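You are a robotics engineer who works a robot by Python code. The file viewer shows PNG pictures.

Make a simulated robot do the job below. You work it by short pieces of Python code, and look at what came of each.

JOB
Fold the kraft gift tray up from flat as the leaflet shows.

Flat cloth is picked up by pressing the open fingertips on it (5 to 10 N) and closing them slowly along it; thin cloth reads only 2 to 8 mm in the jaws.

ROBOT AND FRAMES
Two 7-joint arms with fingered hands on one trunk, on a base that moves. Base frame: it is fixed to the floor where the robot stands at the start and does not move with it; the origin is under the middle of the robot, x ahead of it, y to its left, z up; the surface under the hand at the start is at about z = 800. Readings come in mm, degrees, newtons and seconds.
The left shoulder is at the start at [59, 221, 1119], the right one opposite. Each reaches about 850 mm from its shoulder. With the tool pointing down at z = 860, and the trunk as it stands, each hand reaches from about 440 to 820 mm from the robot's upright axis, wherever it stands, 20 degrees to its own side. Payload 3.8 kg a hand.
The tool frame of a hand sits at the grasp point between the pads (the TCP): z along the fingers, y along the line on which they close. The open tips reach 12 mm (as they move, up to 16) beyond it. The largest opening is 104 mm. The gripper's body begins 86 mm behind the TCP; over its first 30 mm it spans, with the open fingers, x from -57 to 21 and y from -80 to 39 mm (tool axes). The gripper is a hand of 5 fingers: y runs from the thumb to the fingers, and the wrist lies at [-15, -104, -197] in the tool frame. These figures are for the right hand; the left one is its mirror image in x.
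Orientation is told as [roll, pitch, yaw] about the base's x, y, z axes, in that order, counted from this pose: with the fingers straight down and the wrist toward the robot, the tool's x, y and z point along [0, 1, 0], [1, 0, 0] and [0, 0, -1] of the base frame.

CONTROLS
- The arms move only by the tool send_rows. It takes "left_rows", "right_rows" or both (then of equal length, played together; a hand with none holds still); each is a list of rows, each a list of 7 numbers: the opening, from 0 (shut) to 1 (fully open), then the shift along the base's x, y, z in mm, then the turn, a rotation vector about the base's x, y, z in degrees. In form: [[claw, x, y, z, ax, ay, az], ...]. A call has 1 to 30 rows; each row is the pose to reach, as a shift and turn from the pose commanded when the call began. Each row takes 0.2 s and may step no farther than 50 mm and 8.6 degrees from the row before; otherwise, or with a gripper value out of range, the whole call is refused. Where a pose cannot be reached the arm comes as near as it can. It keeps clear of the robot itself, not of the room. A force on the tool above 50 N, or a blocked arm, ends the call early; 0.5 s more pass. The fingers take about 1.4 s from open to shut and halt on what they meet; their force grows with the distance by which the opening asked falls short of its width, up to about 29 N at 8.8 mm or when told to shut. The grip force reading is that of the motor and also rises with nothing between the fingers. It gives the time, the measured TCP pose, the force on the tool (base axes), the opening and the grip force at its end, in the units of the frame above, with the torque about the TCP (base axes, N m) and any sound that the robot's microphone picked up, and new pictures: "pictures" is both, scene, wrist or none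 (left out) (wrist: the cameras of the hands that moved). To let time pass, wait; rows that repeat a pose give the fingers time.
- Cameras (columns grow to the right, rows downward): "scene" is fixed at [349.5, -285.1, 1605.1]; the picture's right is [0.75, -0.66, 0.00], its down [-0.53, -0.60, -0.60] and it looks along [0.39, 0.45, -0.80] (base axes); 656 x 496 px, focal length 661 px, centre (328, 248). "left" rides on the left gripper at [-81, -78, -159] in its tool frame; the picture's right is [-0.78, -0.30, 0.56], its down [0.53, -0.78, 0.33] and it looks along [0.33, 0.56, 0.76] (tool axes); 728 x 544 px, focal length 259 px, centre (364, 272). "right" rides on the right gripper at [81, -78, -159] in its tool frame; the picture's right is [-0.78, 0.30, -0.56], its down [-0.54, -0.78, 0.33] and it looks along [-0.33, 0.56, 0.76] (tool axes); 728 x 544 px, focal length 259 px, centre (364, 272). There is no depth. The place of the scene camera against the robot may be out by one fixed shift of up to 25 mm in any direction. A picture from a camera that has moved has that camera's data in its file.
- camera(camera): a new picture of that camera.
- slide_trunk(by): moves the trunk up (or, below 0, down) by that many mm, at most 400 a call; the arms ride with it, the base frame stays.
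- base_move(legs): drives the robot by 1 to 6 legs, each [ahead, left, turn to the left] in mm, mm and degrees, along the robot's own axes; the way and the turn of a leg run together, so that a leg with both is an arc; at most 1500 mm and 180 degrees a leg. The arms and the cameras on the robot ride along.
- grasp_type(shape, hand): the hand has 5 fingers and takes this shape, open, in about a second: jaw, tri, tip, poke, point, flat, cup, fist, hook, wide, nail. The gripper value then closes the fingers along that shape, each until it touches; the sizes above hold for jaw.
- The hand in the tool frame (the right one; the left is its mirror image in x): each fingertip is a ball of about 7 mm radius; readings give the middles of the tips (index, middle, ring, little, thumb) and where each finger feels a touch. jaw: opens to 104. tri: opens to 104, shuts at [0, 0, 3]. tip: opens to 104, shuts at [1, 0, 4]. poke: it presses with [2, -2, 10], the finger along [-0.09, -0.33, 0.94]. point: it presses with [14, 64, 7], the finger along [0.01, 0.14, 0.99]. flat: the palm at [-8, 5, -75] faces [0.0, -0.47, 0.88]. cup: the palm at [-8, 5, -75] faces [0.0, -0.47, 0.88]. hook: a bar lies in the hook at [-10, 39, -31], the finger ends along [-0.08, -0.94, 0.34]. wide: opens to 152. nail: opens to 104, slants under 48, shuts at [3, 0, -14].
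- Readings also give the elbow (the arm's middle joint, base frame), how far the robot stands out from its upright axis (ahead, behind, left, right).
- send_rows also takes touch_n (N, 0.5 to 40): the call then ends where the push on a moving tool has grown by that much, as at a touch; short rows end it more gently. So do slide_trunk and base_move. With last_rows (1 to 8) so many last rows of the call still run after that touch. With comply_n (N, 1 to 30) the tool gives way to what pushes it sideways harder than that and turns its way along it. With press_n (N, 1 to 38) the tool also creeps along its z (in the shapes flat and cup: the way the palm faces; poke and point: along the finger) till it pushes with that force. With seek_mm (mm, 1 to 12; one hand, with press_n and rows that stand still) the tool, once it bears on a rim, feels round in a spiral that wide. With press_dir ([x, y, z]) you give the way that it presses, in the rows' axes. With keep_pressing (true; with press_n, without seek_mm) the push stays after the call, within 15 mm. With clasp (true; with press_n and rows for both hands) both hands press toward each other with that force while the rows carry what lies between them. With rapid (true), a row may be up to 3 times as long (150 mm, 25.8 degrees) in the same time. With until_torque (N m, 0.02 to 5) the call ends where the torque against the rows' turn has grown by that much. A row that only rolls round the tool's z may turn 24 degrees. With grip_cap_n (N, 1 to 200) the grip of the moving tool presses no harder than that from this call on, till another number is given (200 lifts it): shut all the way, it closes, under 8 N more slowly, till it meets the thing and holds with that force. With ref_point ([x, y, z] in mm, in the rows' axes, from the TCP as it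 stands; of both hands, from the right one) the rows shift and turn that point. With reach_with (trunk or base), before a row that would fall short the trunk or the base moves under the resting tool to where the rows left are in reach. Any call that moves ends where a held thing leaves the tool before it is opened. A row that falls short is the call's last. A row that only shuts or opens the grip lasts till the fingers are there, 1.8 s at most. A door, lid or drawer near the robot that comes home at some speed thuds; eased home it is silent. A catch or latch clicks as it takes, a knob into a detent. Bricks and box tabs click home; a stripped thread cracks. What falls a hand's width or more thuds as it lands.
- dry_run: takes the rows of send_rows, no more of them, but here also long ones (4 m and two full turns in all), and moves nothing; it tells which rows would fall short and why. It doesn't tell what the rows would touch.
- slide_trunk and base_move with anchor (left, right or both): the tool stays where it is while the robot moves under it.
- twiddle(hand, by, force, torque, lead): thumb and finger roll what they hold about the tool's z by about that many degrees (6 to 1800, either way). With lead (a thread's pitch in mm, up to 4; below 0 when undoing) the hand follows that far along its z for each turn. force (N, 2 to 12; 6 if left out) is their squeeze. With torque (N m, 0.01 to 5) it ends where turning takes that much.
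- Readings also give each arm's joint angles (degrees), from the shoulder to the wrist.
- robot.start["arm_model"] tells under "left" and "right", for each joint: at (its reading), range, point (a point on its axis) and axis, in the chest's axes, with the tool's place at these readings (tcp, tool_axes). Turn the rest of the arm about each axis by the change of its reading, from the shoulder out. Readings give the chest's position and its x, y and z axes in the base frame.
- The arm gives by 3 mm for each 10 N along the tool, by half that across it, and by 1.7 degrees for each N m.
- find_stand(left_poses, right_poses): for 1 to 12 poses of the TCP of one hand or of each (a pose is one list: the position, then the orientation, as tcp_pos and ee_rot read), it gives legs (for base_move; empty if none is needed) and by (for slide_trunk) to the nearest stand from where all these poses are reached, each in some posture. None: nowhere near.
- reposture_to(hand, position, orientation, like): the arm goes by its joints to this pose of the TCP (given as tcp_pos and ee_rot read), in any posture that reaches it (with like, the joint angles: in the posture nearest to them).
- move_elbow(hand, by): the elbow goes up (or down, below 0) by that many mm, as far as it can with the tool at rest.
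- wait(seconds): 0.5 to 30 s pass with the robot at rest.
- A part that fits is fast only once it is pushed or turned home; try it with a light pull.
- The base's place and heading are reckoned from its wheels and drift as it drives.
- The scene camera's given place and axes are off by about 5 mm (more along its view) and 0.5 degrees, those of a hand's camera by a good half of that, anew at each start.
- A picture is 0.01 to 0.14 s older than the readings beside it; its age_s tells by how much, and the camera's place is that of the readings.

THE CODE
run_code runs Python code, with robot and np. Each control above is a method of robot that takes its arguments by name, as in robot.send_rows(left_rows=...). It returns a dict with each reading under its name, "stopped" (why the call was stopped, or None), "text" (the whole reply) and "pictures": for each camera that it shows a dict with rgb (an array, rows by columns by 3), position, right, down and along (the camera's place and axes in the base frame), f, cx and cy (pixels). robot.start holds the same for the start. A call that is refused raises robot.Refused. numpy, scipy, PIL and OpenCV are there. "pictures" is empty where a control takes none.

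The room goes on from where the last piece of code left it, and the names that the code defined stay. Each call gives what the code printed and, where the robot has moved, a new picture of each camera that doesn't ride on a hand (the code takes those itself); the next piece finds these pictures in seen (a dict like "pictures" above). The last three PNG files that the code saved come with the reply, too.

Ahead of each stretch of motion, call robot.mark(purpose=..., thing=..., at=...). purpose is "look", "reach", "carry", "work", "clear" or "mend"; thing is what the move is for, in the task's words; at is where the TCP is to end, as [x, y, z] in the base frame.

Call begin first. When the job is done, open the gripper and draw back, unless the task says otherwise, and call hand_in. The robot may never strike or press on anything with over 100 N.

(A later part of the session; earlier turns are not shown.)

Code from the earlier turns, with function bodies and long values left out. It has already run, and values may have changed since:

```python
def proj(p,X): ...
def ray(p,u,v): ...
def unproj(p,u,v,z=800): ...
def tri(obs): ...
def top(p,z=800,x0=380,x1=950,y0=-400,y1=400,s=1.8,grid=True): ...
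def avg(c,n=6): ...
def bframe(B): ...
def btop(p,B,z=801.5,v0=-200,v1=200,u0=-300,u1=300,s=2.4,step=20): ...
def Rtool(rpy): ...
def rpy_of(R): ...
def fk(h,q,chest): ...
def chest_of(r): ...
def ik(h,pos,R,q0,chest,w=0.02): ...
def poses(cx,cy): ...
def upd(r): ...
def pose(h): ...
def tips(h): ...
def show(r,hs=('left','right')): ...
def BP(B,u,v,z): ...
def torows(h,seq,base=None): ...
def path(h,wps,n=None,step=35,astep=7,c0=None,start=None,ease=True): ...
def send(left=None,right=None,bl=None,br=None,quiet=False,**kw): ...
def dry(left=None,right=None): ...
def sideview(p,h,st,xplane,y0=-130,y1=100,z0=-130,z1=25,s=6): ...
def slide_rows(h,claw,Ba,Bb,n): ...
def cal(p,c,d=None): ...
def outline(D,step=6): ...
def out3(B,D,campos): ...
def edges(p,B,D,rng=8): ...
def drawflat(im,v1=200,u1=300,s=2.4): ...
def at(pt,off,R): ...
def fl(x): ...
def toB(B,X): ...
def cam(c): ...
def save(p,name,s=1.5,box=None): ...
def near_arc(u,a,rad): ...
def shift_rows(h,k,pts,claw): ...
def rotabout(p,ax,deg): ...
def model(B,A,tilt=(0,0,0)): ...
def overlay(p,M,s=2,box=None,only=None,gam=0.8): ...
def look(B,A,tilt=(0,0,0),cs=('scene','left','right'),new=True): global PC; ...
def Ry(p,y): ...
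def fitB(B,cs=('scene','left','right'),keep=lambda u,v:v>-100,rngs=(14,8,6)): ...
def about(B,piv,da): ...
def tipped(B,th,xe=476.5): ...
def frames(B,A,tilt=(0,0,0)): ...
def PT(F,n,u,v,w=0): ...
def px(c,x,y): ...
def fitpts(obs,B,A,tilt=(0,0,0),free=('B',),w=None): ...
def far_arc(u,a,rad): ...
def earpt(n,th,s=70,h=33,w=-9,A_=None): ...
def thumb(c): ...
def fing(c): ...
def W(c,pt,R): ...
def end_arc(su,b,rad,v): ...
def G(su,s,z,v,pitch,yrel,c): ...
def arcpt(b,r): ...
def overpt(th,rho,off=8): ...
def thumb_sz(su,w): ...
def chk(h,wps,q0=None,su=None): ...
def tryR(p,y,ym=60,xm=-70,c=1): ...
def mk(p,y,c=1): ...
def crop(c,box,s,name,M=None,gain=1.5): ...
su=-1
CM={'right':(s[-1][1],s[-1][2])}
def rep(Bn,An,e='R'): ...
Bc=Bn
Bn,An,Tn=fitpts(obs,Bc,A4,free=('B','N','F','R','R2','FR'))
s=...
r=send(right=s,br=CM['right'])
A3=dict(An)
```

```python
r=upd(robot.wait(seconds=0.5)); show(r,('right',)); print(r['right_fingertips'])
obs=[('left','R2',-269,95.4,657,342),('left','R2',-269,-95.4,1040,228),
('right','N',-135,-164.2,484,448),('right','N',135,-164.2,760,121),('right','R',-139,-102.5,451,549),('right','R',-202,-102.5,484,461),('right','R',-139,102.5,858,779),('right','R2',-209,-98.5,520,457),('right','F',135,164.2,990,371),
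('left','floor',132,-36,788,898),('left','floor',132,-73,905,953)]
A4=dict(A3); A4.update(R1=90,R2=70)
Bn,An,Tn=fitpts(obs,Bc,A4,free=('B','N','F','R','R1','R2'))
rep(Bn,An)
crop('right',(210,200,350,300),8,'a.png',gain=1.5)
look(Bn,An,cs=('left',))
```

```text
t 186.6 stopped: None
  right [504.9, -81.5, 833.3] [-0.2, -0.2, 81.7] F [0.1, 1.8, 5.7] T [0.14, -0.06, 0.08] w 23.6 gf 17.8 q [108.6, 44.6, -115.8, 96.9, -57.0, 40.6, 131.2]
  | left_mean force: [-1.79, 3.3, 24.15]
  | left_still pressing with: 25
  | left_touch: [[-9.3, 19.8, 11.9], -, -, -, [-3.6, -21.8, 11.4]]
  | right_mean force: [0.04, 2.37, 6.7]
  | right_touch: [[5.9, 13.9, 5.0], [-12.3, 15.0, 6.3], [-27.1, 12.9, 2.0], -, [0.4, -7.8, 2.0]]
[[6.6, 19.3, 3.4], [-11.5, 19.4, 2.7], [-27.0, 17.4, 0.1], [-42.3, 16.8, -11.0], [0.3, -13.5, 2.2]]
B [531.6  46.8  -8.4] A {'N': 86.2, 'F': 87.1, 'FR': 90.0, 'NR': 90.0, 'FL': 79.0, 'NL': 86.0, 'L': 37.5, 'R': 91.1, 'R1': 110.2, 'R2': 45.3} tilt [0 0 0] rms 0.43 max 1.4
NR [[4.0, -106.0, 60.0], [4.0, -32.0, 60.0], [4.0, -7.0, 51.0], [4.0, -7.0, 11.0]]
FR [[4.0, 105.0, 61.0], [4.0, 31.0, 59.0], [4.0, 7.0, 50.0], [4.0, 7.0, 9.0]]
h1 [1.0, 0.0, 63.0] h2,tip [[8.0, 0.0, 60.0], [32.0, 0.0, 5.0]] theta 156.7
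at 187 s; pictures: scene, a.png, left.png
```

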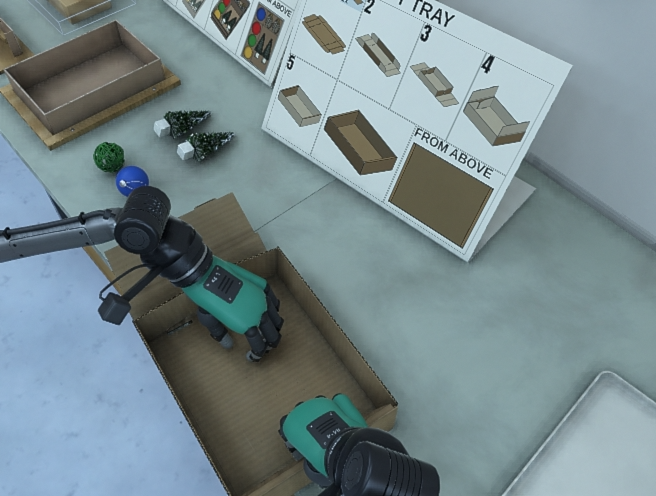

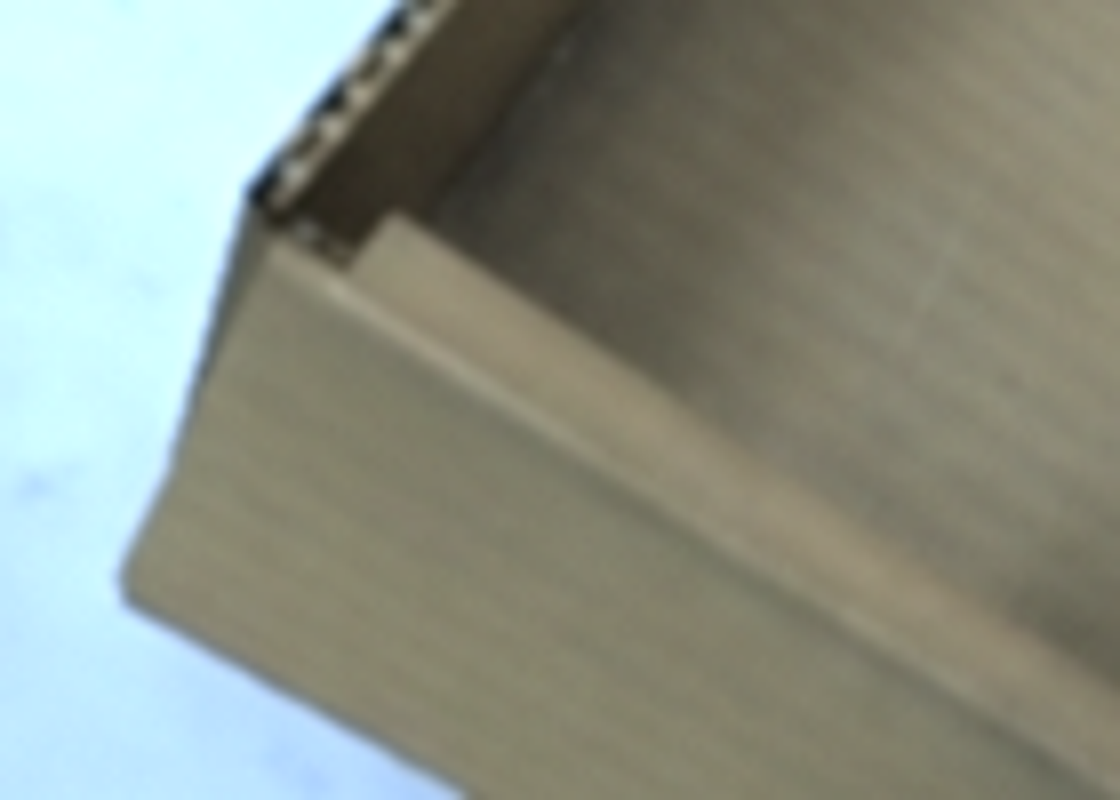

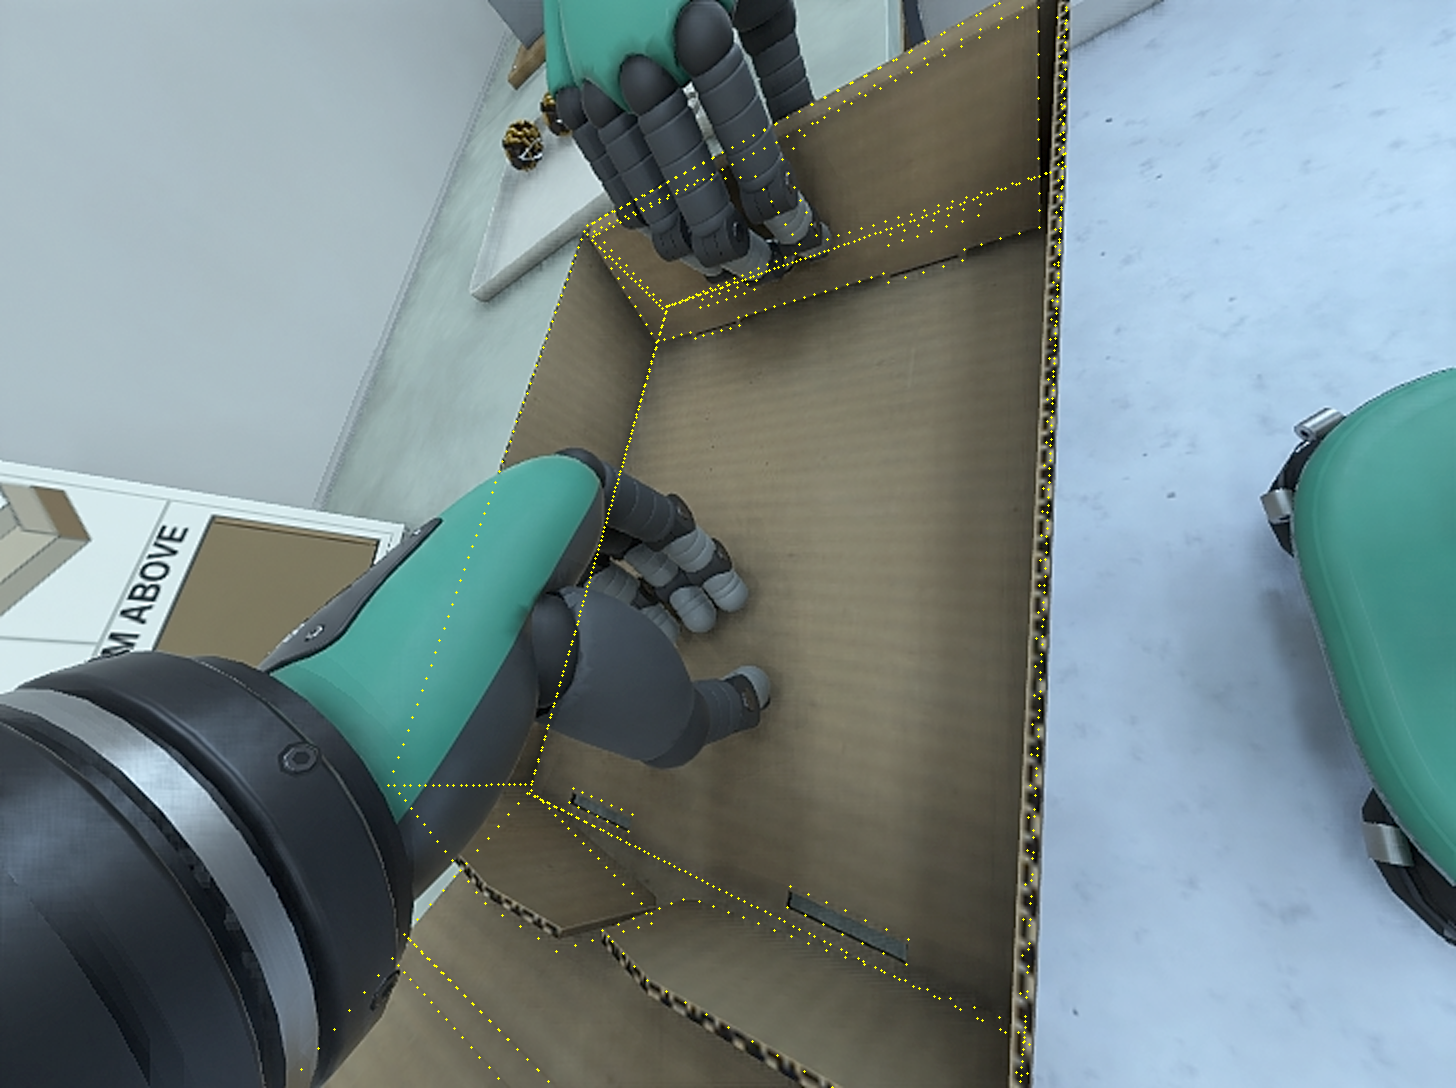

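```python
Bc=Bn
p0,R0c=CM['right']
s=[(0,p0+np.array([0,0,6*f])+(BP(Bc,-3*f,0,0)-BP(Bc,0,0,0)),Ry(-11*f,Bc[2]+90.2)) for f in (.2,.45,.7,.9,1,1,1)]
robot.mark(purpose='work',thing='press the right inner wall home, tabs into their slots',at=fl(s[-1][1]))
r=send(right=s,br=CM['right']); CM['right']=(s[-1][1],s[-1][2]) if r['stopped'] is None else pose('right')
print(r['right_fingertips']); print(np.round(toB(Bc,tips('right'))+[139,0,-802]))
look(Bc,A3,cs=('left',))
crop('left',(250,0,570,200),5,'b.png',gain=2.2)
crop('right',(190,200,350,320),7,'a.png',gain=1.5)
```

```text
t 188.6 stopped: None
  left [538.0, 102.3, 814.6] [-0.1, -0.1, -63.6] F [-2.7, 1.9, 24.4] T [0.13, 0.22, -0.04] w 25.8 gf 0.2 q [52.4, 38.0, -44.4, 95.7, 70.6, -69.2, -26.0]
  right [503.7, -85.2, 834.0] [0.0, -10.7, 82.2] F [1.3, 4.5, 1.0] T [-0.06, 0.01, 0.1] w 21.8 gf 17.5 q [100.4, 51.1, -108.6, 97.1, -48.5, 38.9, 117.5]
  | left_mean force: [-2.34, 2.34, 24.9]
  | left_still pressing with: 25
  | left_touch: [[-9.3, 18.7, 12.0], [7.7, 16.3, 12.8], -, -, [-4.8, -23.1, 11.3]]
  | right_mean force: [1.59, 5.0, -0.07]
  | right_touch: [[5.5, 14.9, 5.6], [-10.7, 15.5, 4.9], [-27.4, 14.5, 0.8], [-42.2, 11.9, -10.8], [1.3, -6.1, 1.7]]
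  | right joints allow a turn about the tool's z of: [20.0, -320.0]
[[5.7, 19.2, 3.3], [-10.7, 19.0, 4.3], [-26.7, 19.2, -0.4], [-42.3, 16.8, -11.0], [1.1, -11.0, 1.5]]
[[ 24. -14.  32.]
 [ 24.   2.  31.]
 [ 23.  18.  36.]
 [ 19.  34.  46.]
 [ -6.  -9.  28.]]
at 189 s; pictures: scene, left.png, b.png, a.png
```

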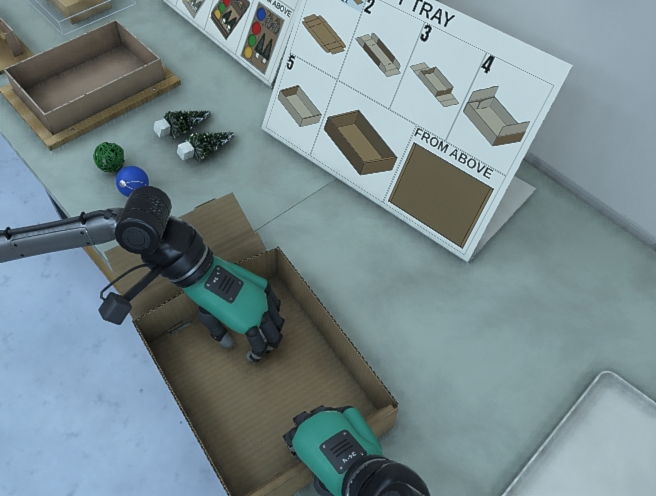

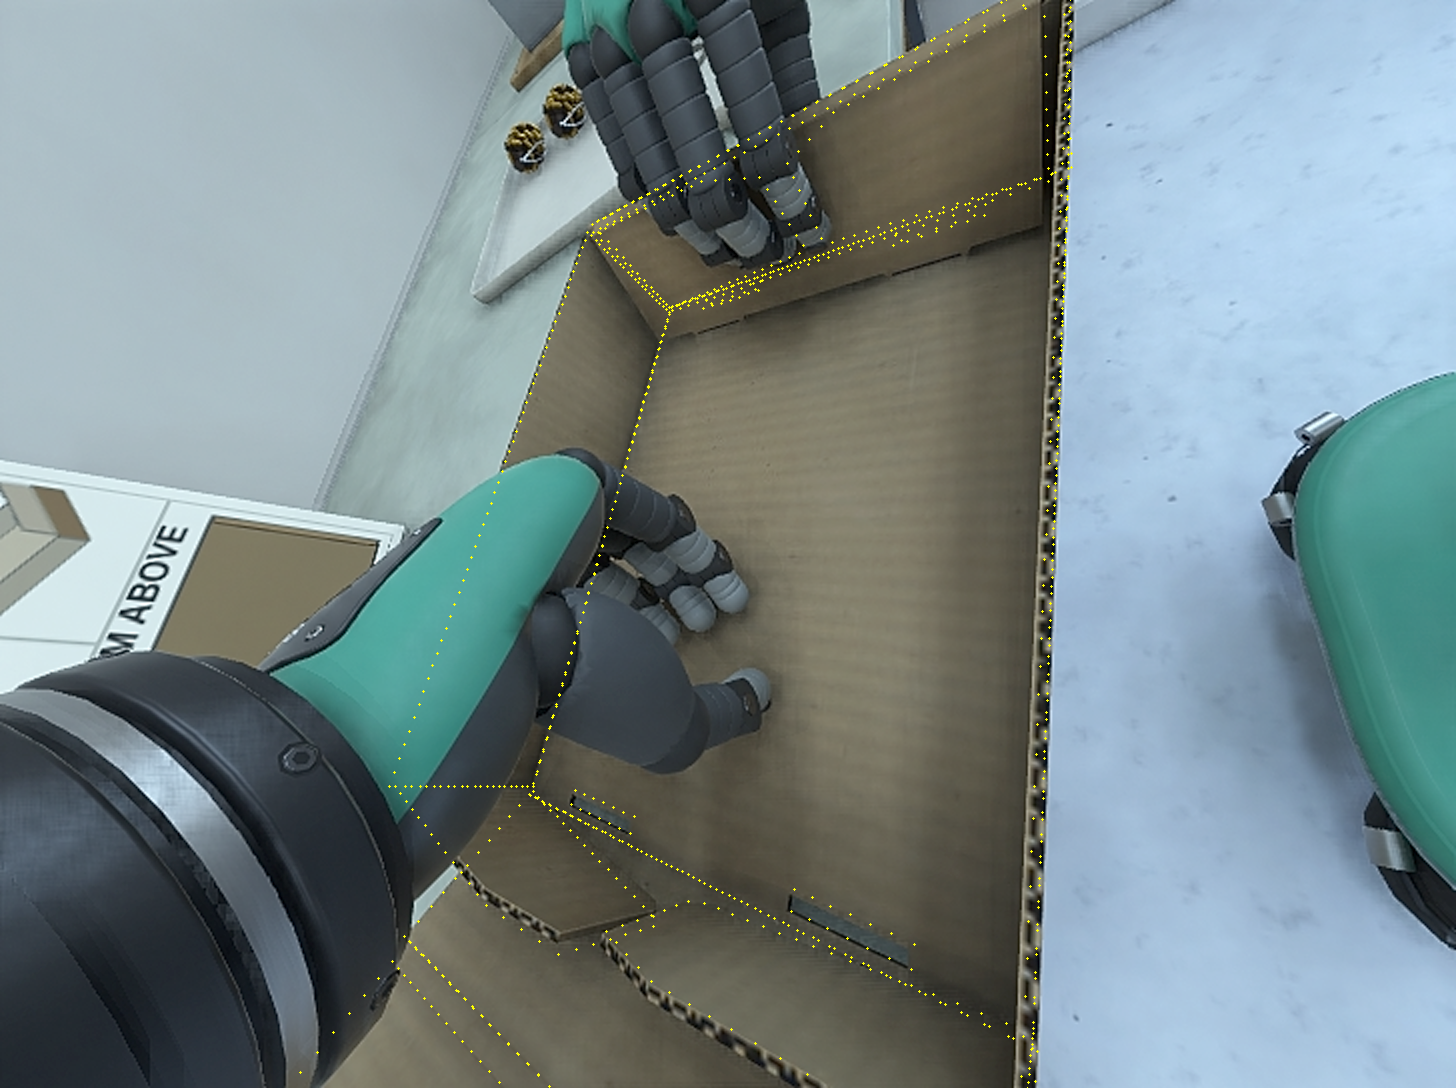

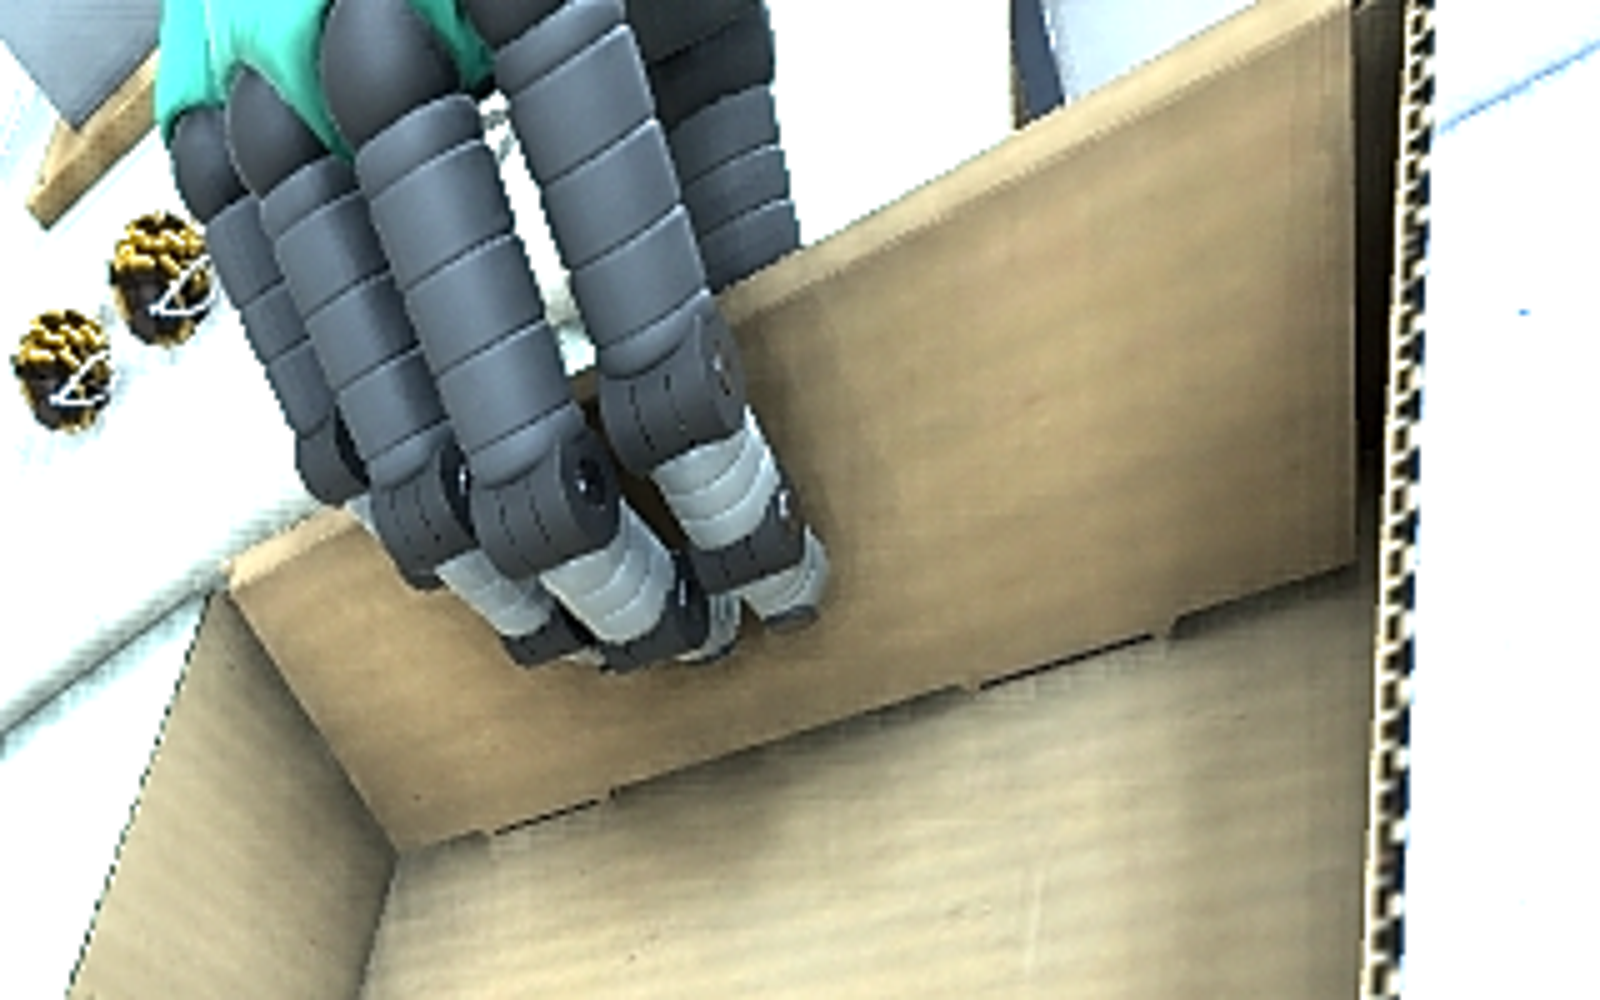

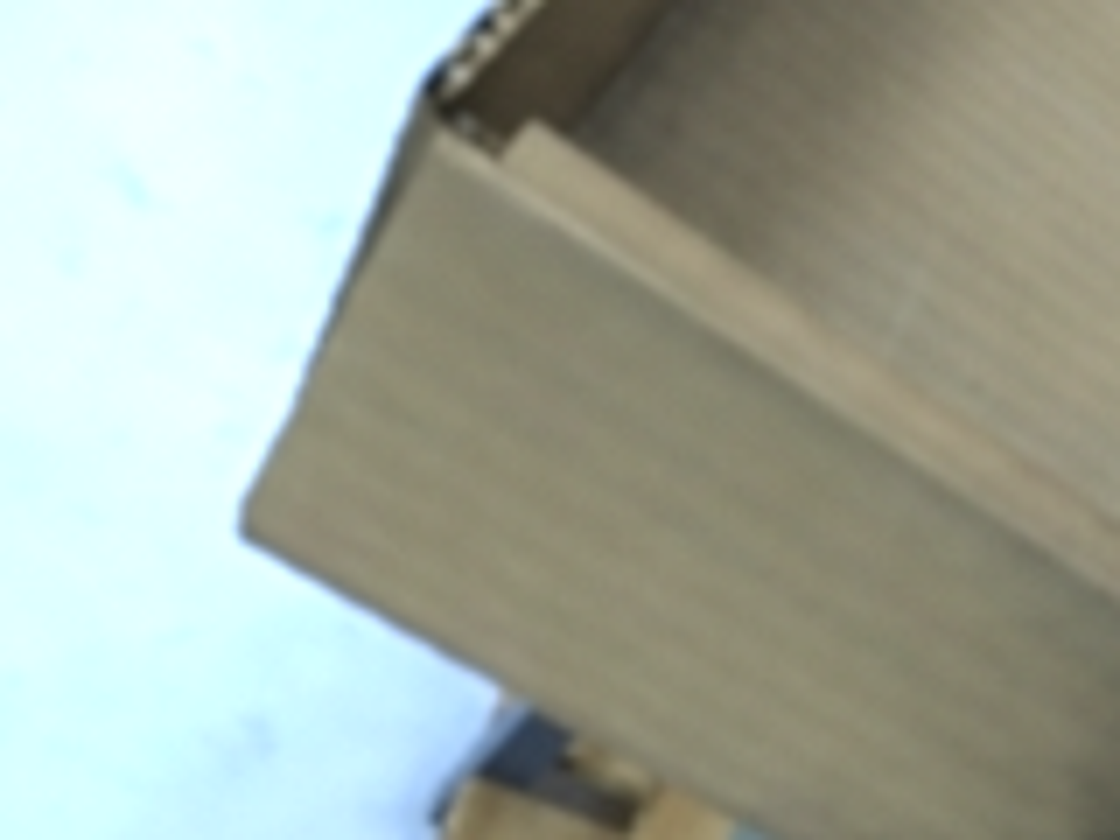

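```python
s=[G(su,a,b,-14,p,90,c) for a,b,p,c in[(24,31,-8,.19),(35,26,-3,.31),(37,19,2,.32),(37,14,5,.32),(29,13,5,.22),(19,13,3,.12),(9,14,0,0),(8,15,-2,0),(7,17,-4,0),(6,18,-6,0),(6,18,-6,0),(6,18,-6,0)]]
for x in s: print(round(x[0],3),thumb_sz(su,x),np.round(toB(Bc,x[1])+[139,0,-802]))
t=robot.dry_run(right_rows=torows('right',s,CM['right']))['text'].split('\n')[0]; print(t)
if 'every row' in t:
    robot.mark(purpose='work',thing='press the right inner wall home, tabs into their slots',at=fl(s[-1][1]))
    r=send(right=s,br=CM['right']); CM['right']=(s[-1][1],s[-1][2]) if r['stopped'] is None else pose('right')
    print(r['right_fingertips']); print(np.round(toB(Bc,tips('right'))+[139,0,-802]))
    look(Bc,A3,cs=('left',))
    crop('left',(250,0,570,200),5,'b.png',gain=2.2)
    crop('right',(190,180,350,300),7,'a.png',gain=1.5)
```

```text
0.19 [-10.  27.  -8.] [ 7. -8. 32.]
0.31 [-12.  25.  -8.] [12. -8. 28.]
0.32 [-11.  22.  -8.] [14. -8. 24.]
0.32 [-10.  19.  -8.] [14. -8. 20.]
0.22 [-8. 17. -8.] [11. -8. 18.]
0.12 [-8. 16. -8.] [ 6. -8. 17.]
0 [-6. 15. -8.] [ 2. -8. 18.]
0 [-7. 16. -8.] [ 1. -8. 18.]
0 [-8. 17. -8.] [-0. -8. 20.]
0 [-9. 18. -8.] [-1. -8. 21.]
0 [-9. 18. -8.] [-1. -8. 21.]
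0 [-9. 18. -8.] [-1. -8. 21.]
every row is in reach
t 191.5 stopped: None
  left [537.5, 101.8, 814.9] [0.0, -0.3, -63.5] F [-2.8, 1.4, 23.6] T [0.19, 0.29, -0.01] w 24.5 gf 0.0 q [52.4, 38.0, -44.3, 95.7, 70.8, -69.2, -26.0]
  right [503.2, -87.2, 819.9] [-0.1, -5.5, 81.9] F [1.8, 4.7, -4.2] T [-0.12, -0.04, 0.19] w 21.3 gf 18.5 q [103.0, 48.2, -112.5, 96.7, -53.3, 38.5, 123.3]
  | left_mean force: [-2.88, 0.79, 24.7]
  | left_still pressing with: 25
  | left_touch: [[-10.0, 19.2, 12.7], -, -, -, [-4.5, -21.6, 11.5]]
  | right_mean force: [1.64, 6.3, -4.06]
  | right_touch: [[5.2, 12.7, 4.1], [-9.6, 13.3, 4.1], [-27.7, 11.7, -0.8], [-42.0, 11.2, -12.2], [-0.2, -4.7, 1.1]]
  | right joints allow a turn about the tool's z of: [30.0, -320.0]
[[6.0, 16.7, 2.8], [-10.3, 17.8, 4.6], [-27.2, 16.9, -0.2], [-43.0, 16.6, -11.2], [0.0, -10.6, 0.9]]
[[ 19. -15.  17.]
 [ 21.   2.  15.]
 [ 19.  18.  20.]
 [ 18.  34.  31.]
 [ -8.  -9.  16.]]
at 192 s; pictures: scene, left.png, b.png, a.png
```

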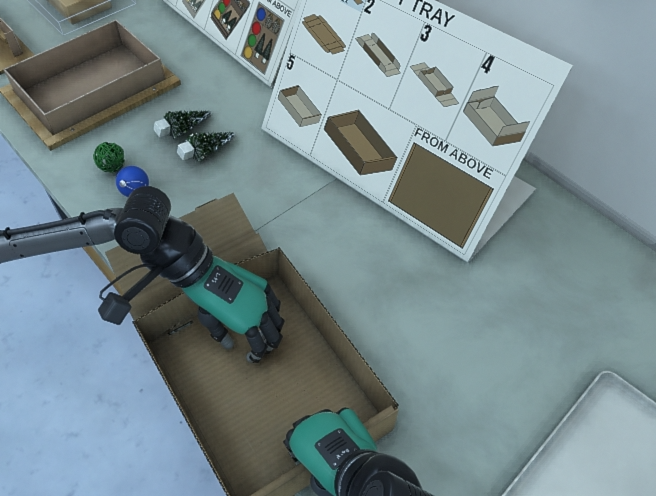

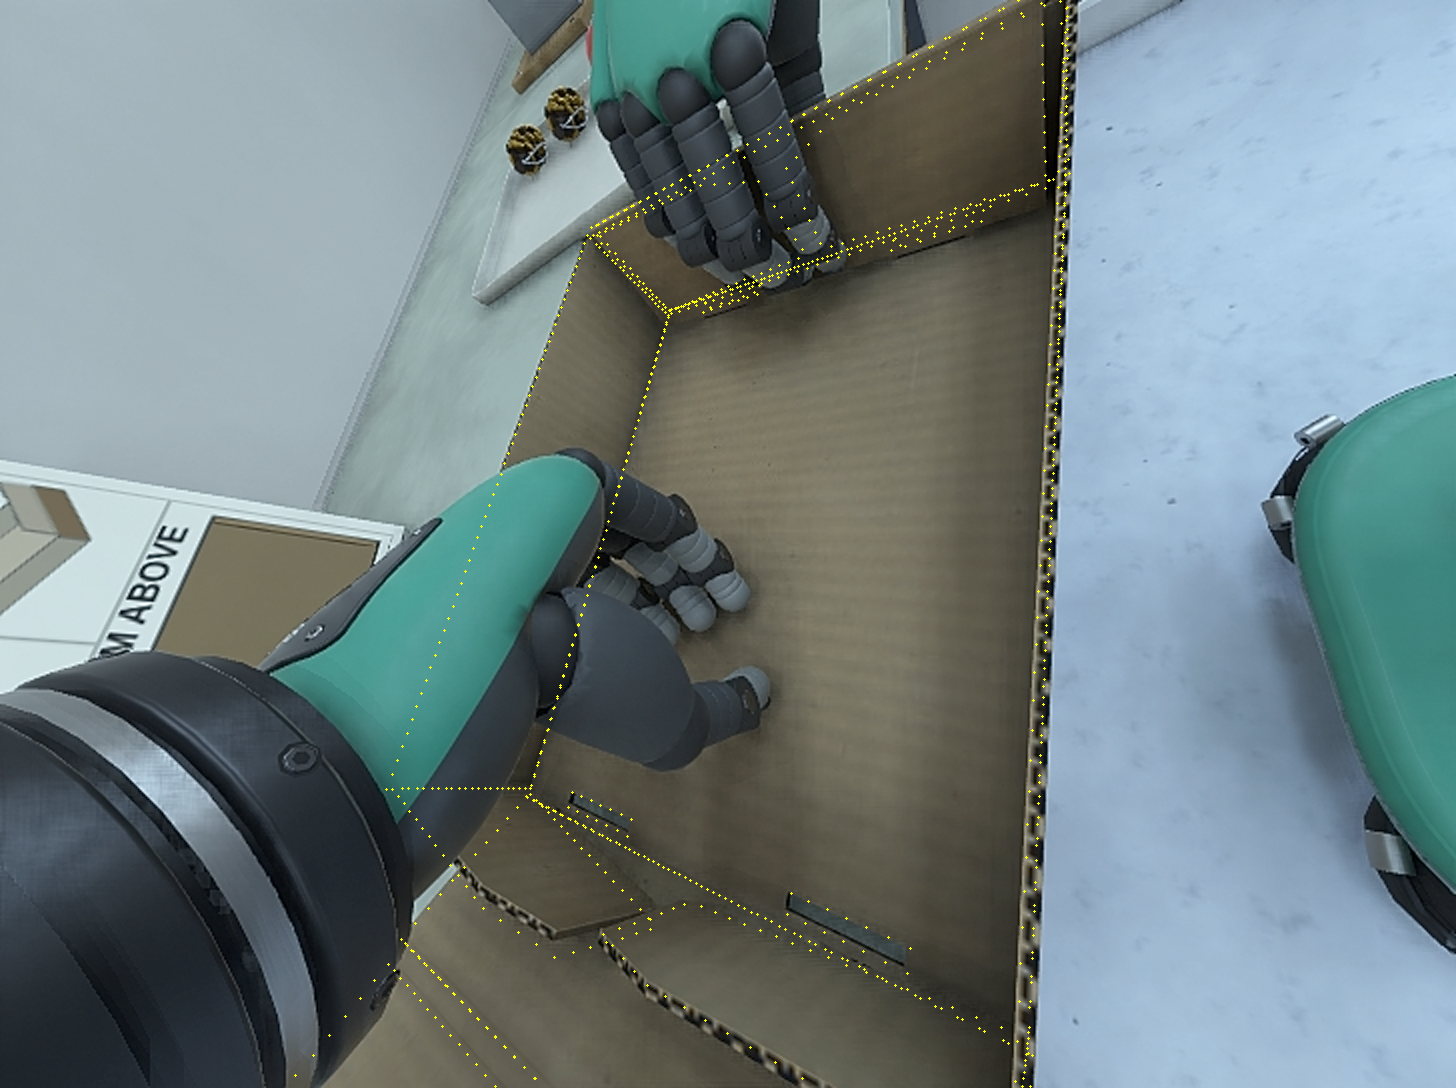

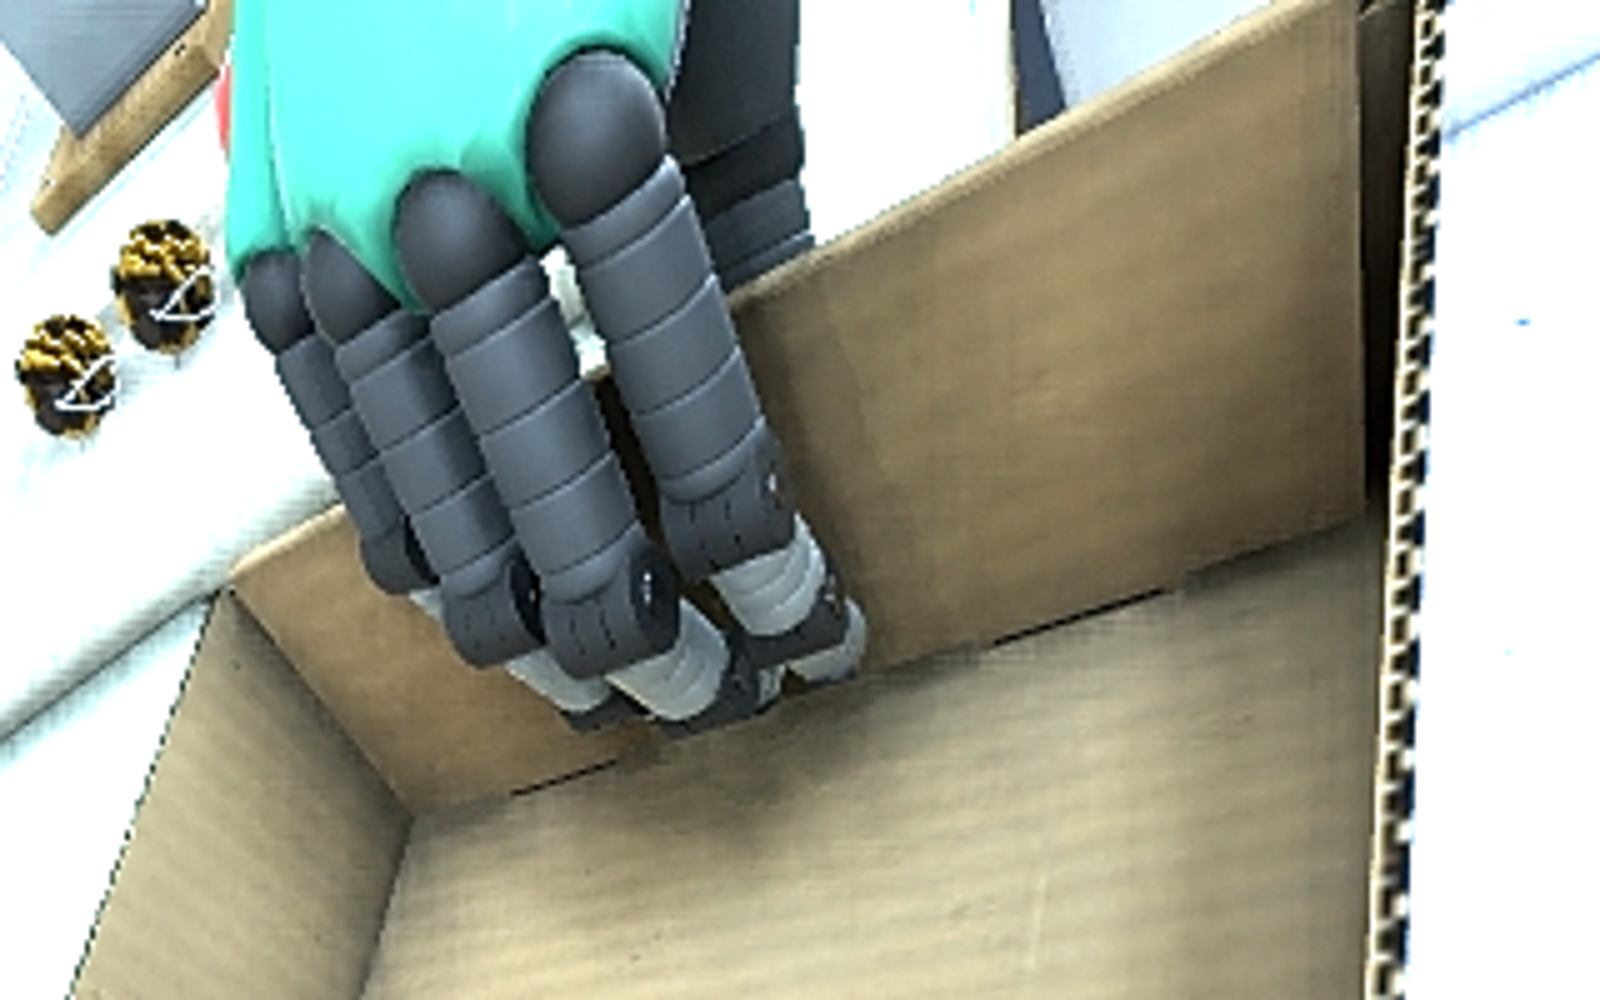

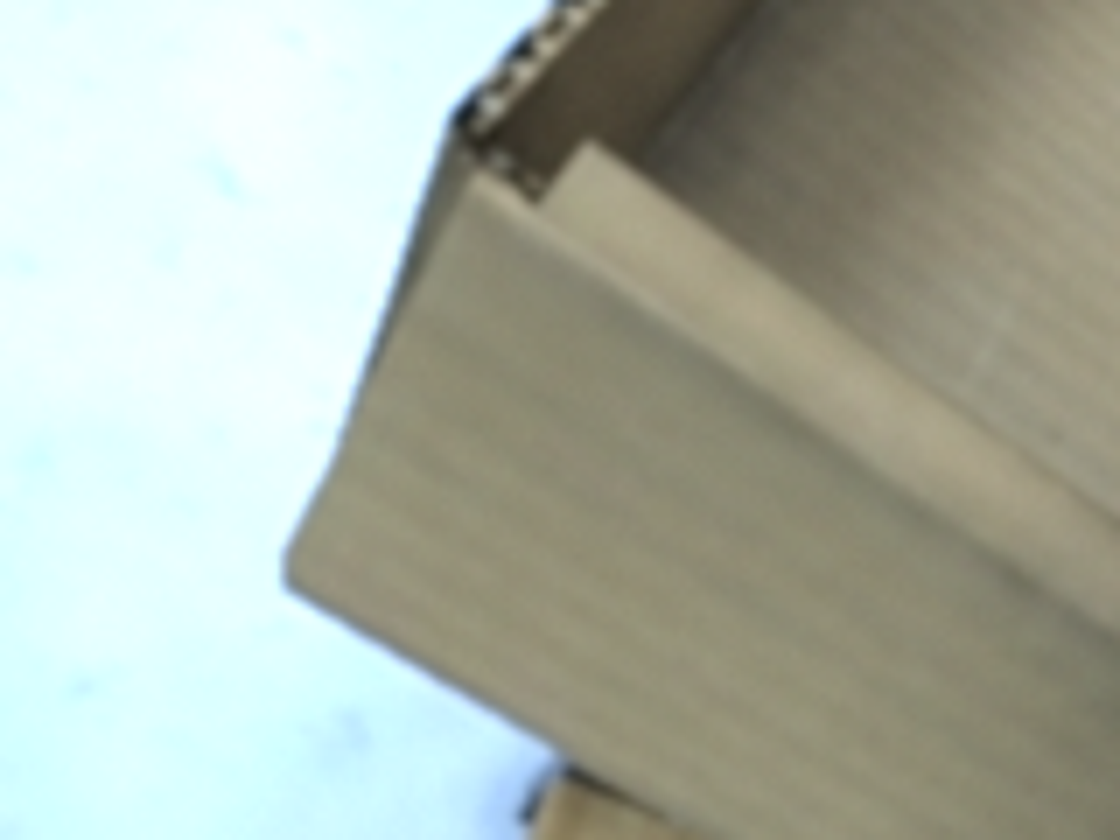

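```python
p0,R0c=CM['right']; eu=BP(Bc,1,0,0)-BP(Bc,0,0,0)
s=[(0,p0-eu*d,R0c) for d in (2,4,6,7,7,7)]
robot.mark(purpose='work',thing='press the right inner wall home, tabs into their slots',at=fl(s[-1][1]))
r=send(right=s,br=CM['right']); CM['right']=(s[-1][1],s[-1][2]) if r['stopped'] is None else pose('right')
print(r['right_fingertips']); print(np.round(toB(Bc,tips('right'))+[139,0,-802],1))
look(Bc,A3,cs=('left',))
crop('left',(250,0,570,200),5,'b.png',gain=2.2)
crop('right',(190,180,350,300),7,'a.png',gain=1.5)
```

```text
t 193.3 stopped: None
  left [538.3, 98.5, 816.3] [-0.1, -0.8, -63.4] F [-0.5, -3.5, 22.7] T [-0.09, 0.13, 0.0] w 24.6 gf 0.1 q [52.2, 37.9, -44.2, 95.7, 70.8, -68.7, -26.0]
  right [501.8, -94.8, 820.3] [0.0, -5.5, 81.9] F [-0.4, 4.9, -5.2] T [-0.08, 0.05, 0.16] w 15.3 gf 18.3 q [102.9, 49.3, -112.4, 97.1, -53.2, 39.0, 122.6]
  | left_mean force: [-0.89, -2.78, 23.47]
  | left_still pressing with: 25
  | left_touch: [[-8.7, 20.8, 11.5], -, -, -, [-3.6, -20.8, 10.7]]
  | right_mean force: [0.6, 5.74, -4.15]
  | right_touch: [[5.8, 8.6, 2.7], [-10.7, 8.8, 3.0], [-27.3, 9.5, -0.7], [-42.4, 10.0, -12.6], [-0.2, -0.2, 0.8]]
  | right joints allow a turn about the tool's z of: [30.0, -320.0]
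[[5.3, 14.4, 2.2], [-11.5, 13.5, 3.1], [-27.2, 15.3, -0.9], [-42.2, 13.9, -13.0], [0.0, -7.1, 0.8]]
[[  9.1 -14.3  17.5]
 [  8.4   2.5  16.5]
 [  9.9  18.2  20.7]
 [  7.4  33.2  32.6]
 [-12.4  -8.9  16.8]]
at 193 s; pictures: scene, left.png, b.png, a.png
```

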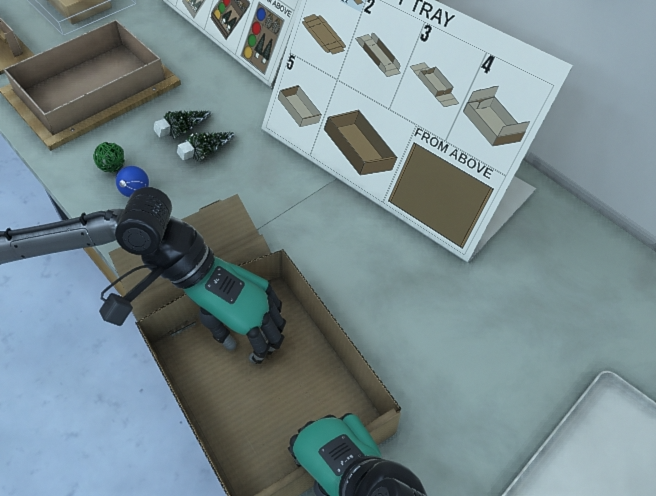

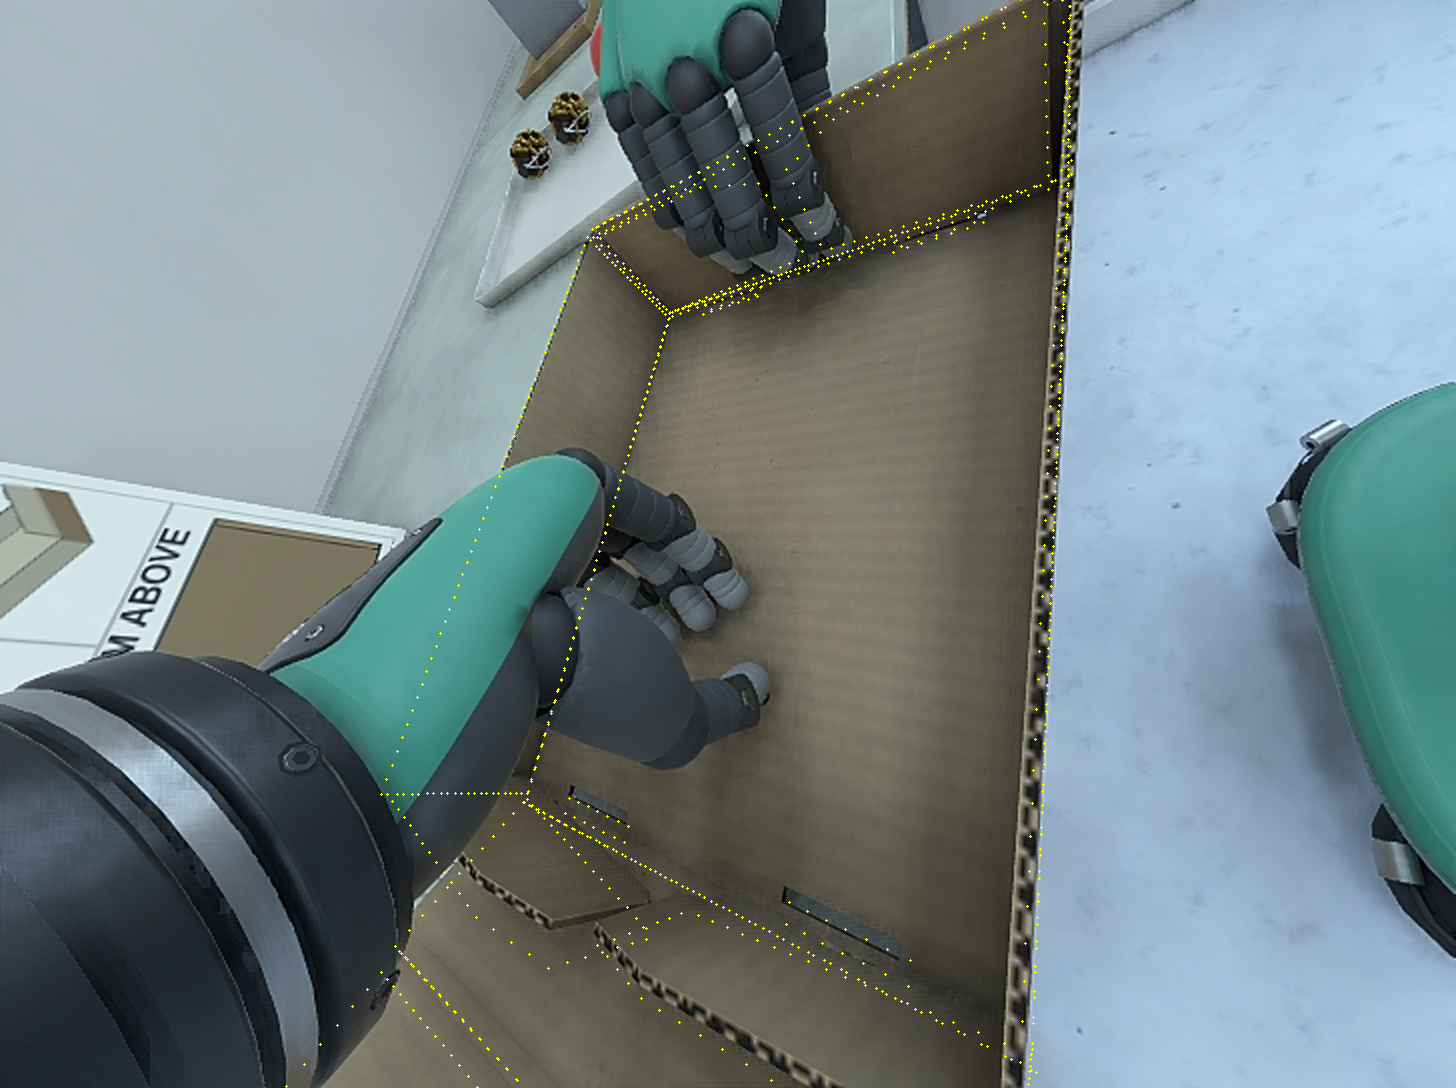

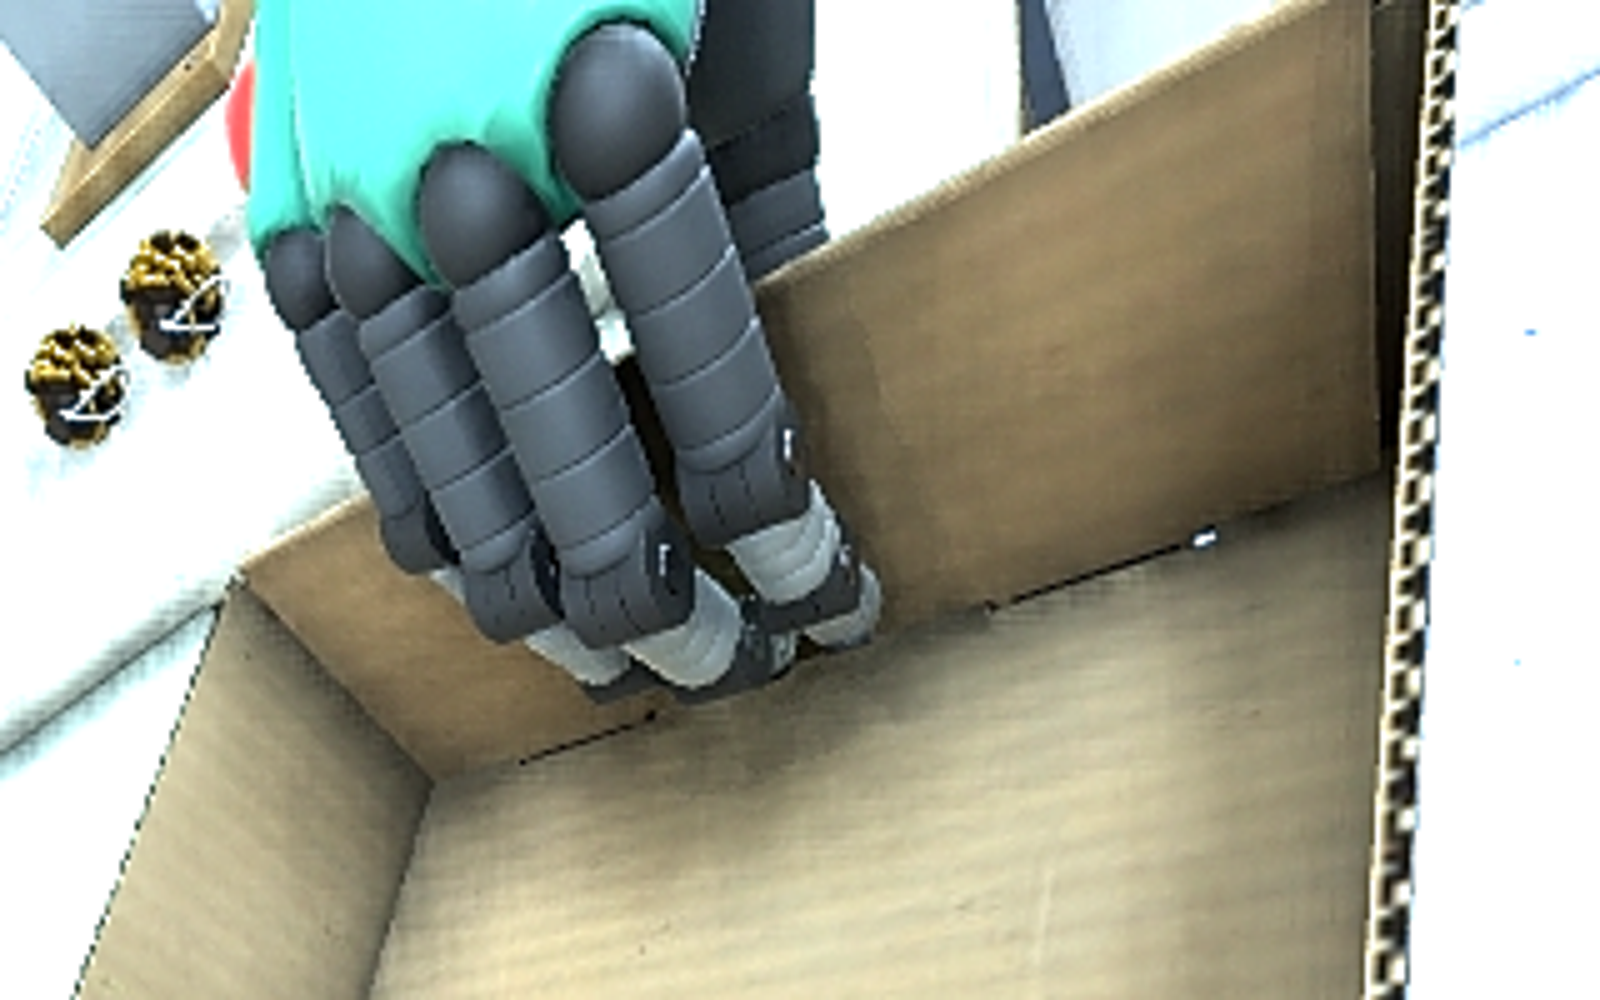

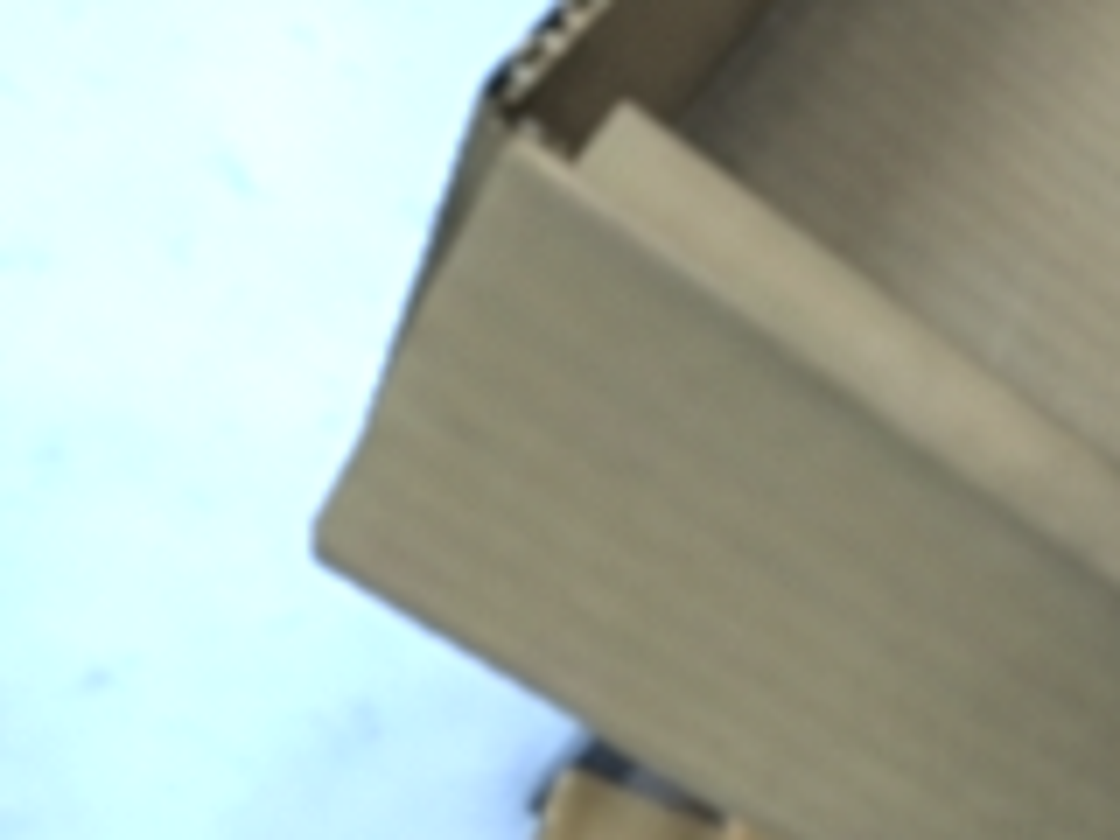

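```python
p0,R0c=CM['right']
s=[(0,p0+eu*2.5*f-np.array([0,0,9*f]),Ry(-6+9*f,Bc[2]+90)) for f in (.25,.5,.75,1,1,1)]
robot.mark(purpose='work',thing='press the right inner wall down, tabs into their slots',at=fl(s[-1][1]))
r=send(right=s,br=CM['right']); CM['right']=(s[-1][1],s[-1][2]) if r['stopped'] is None else pose('right')
print(r['right_fingertips']); print(np.round(toB(Bc,tips('right'))+[139,0,-802],1)); print([k for k in r if 'sound' in k or 'hear' in k])
look(Bc,A3,cs=('left',))
crop('left',(250,0,570,200),5,'b.png',gain=2.2)
crop('right',(190,170,350,290),7,'a.png',gain=1.5)
```

```text
t 195.1 stopped: None
  left [538.1, 98.7, 813.4] [0.2, -0.2, -63.4] F [0.0, -4.6, 23.6] T [0.22, 0.19, 0.04] w 26.3 gf 0.2 q [52.4, 37.7, -44.5, 95.5, 70.3, -68.9, -25.9]
  right [501.4, -92.7, 818.6] [-0.6, 2.6, 81.7] F [-2.4, 0.4, 11.4] T [0.07, -0.03, 0.04] w 14.8 gf 18.0 q [108.4, 43.9, -117.4, 96.6, -59.8, 40.7, 132.7]
  | left_mean force: [0.19, -3.34, 23.79]
  | left_still pressing with: 25
  | left_touch: [[-10.4, 16.2, 11.1], [7.6, 16.1, 10.7], -, -, [-3.5, -20.1, 11.6]]
  | right_mean force: [-2.15, 0.17, 11.32]
  | right_touch: [[6.4, 6.6, 2.6], [-9.9, 6.8, 3.4], [-27.1, 7.0, -0.4], -, [-0.7, -3.2, 0.8]]
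  | right joints allow a turn about the tool's z of: [20.0, -320.0]
[[6.0, 12.1, 2.7], [-9.9, 12.0, 2.7], [-27.4, 12.4, -1.0], [-42.1, 13.2, -12.3], [0.4, -8.3, 0.9]]
[[  8.6 -15.6  13.3]
 [  8.5   0.3  13.5]
 [  9.1  17.8  17.3]
 [ 10.4  32.3  28.7]
 [-11.7 -10.   16.1]]
[]
at 195 s; pictures: scene, left.png, b.png, a.png
```

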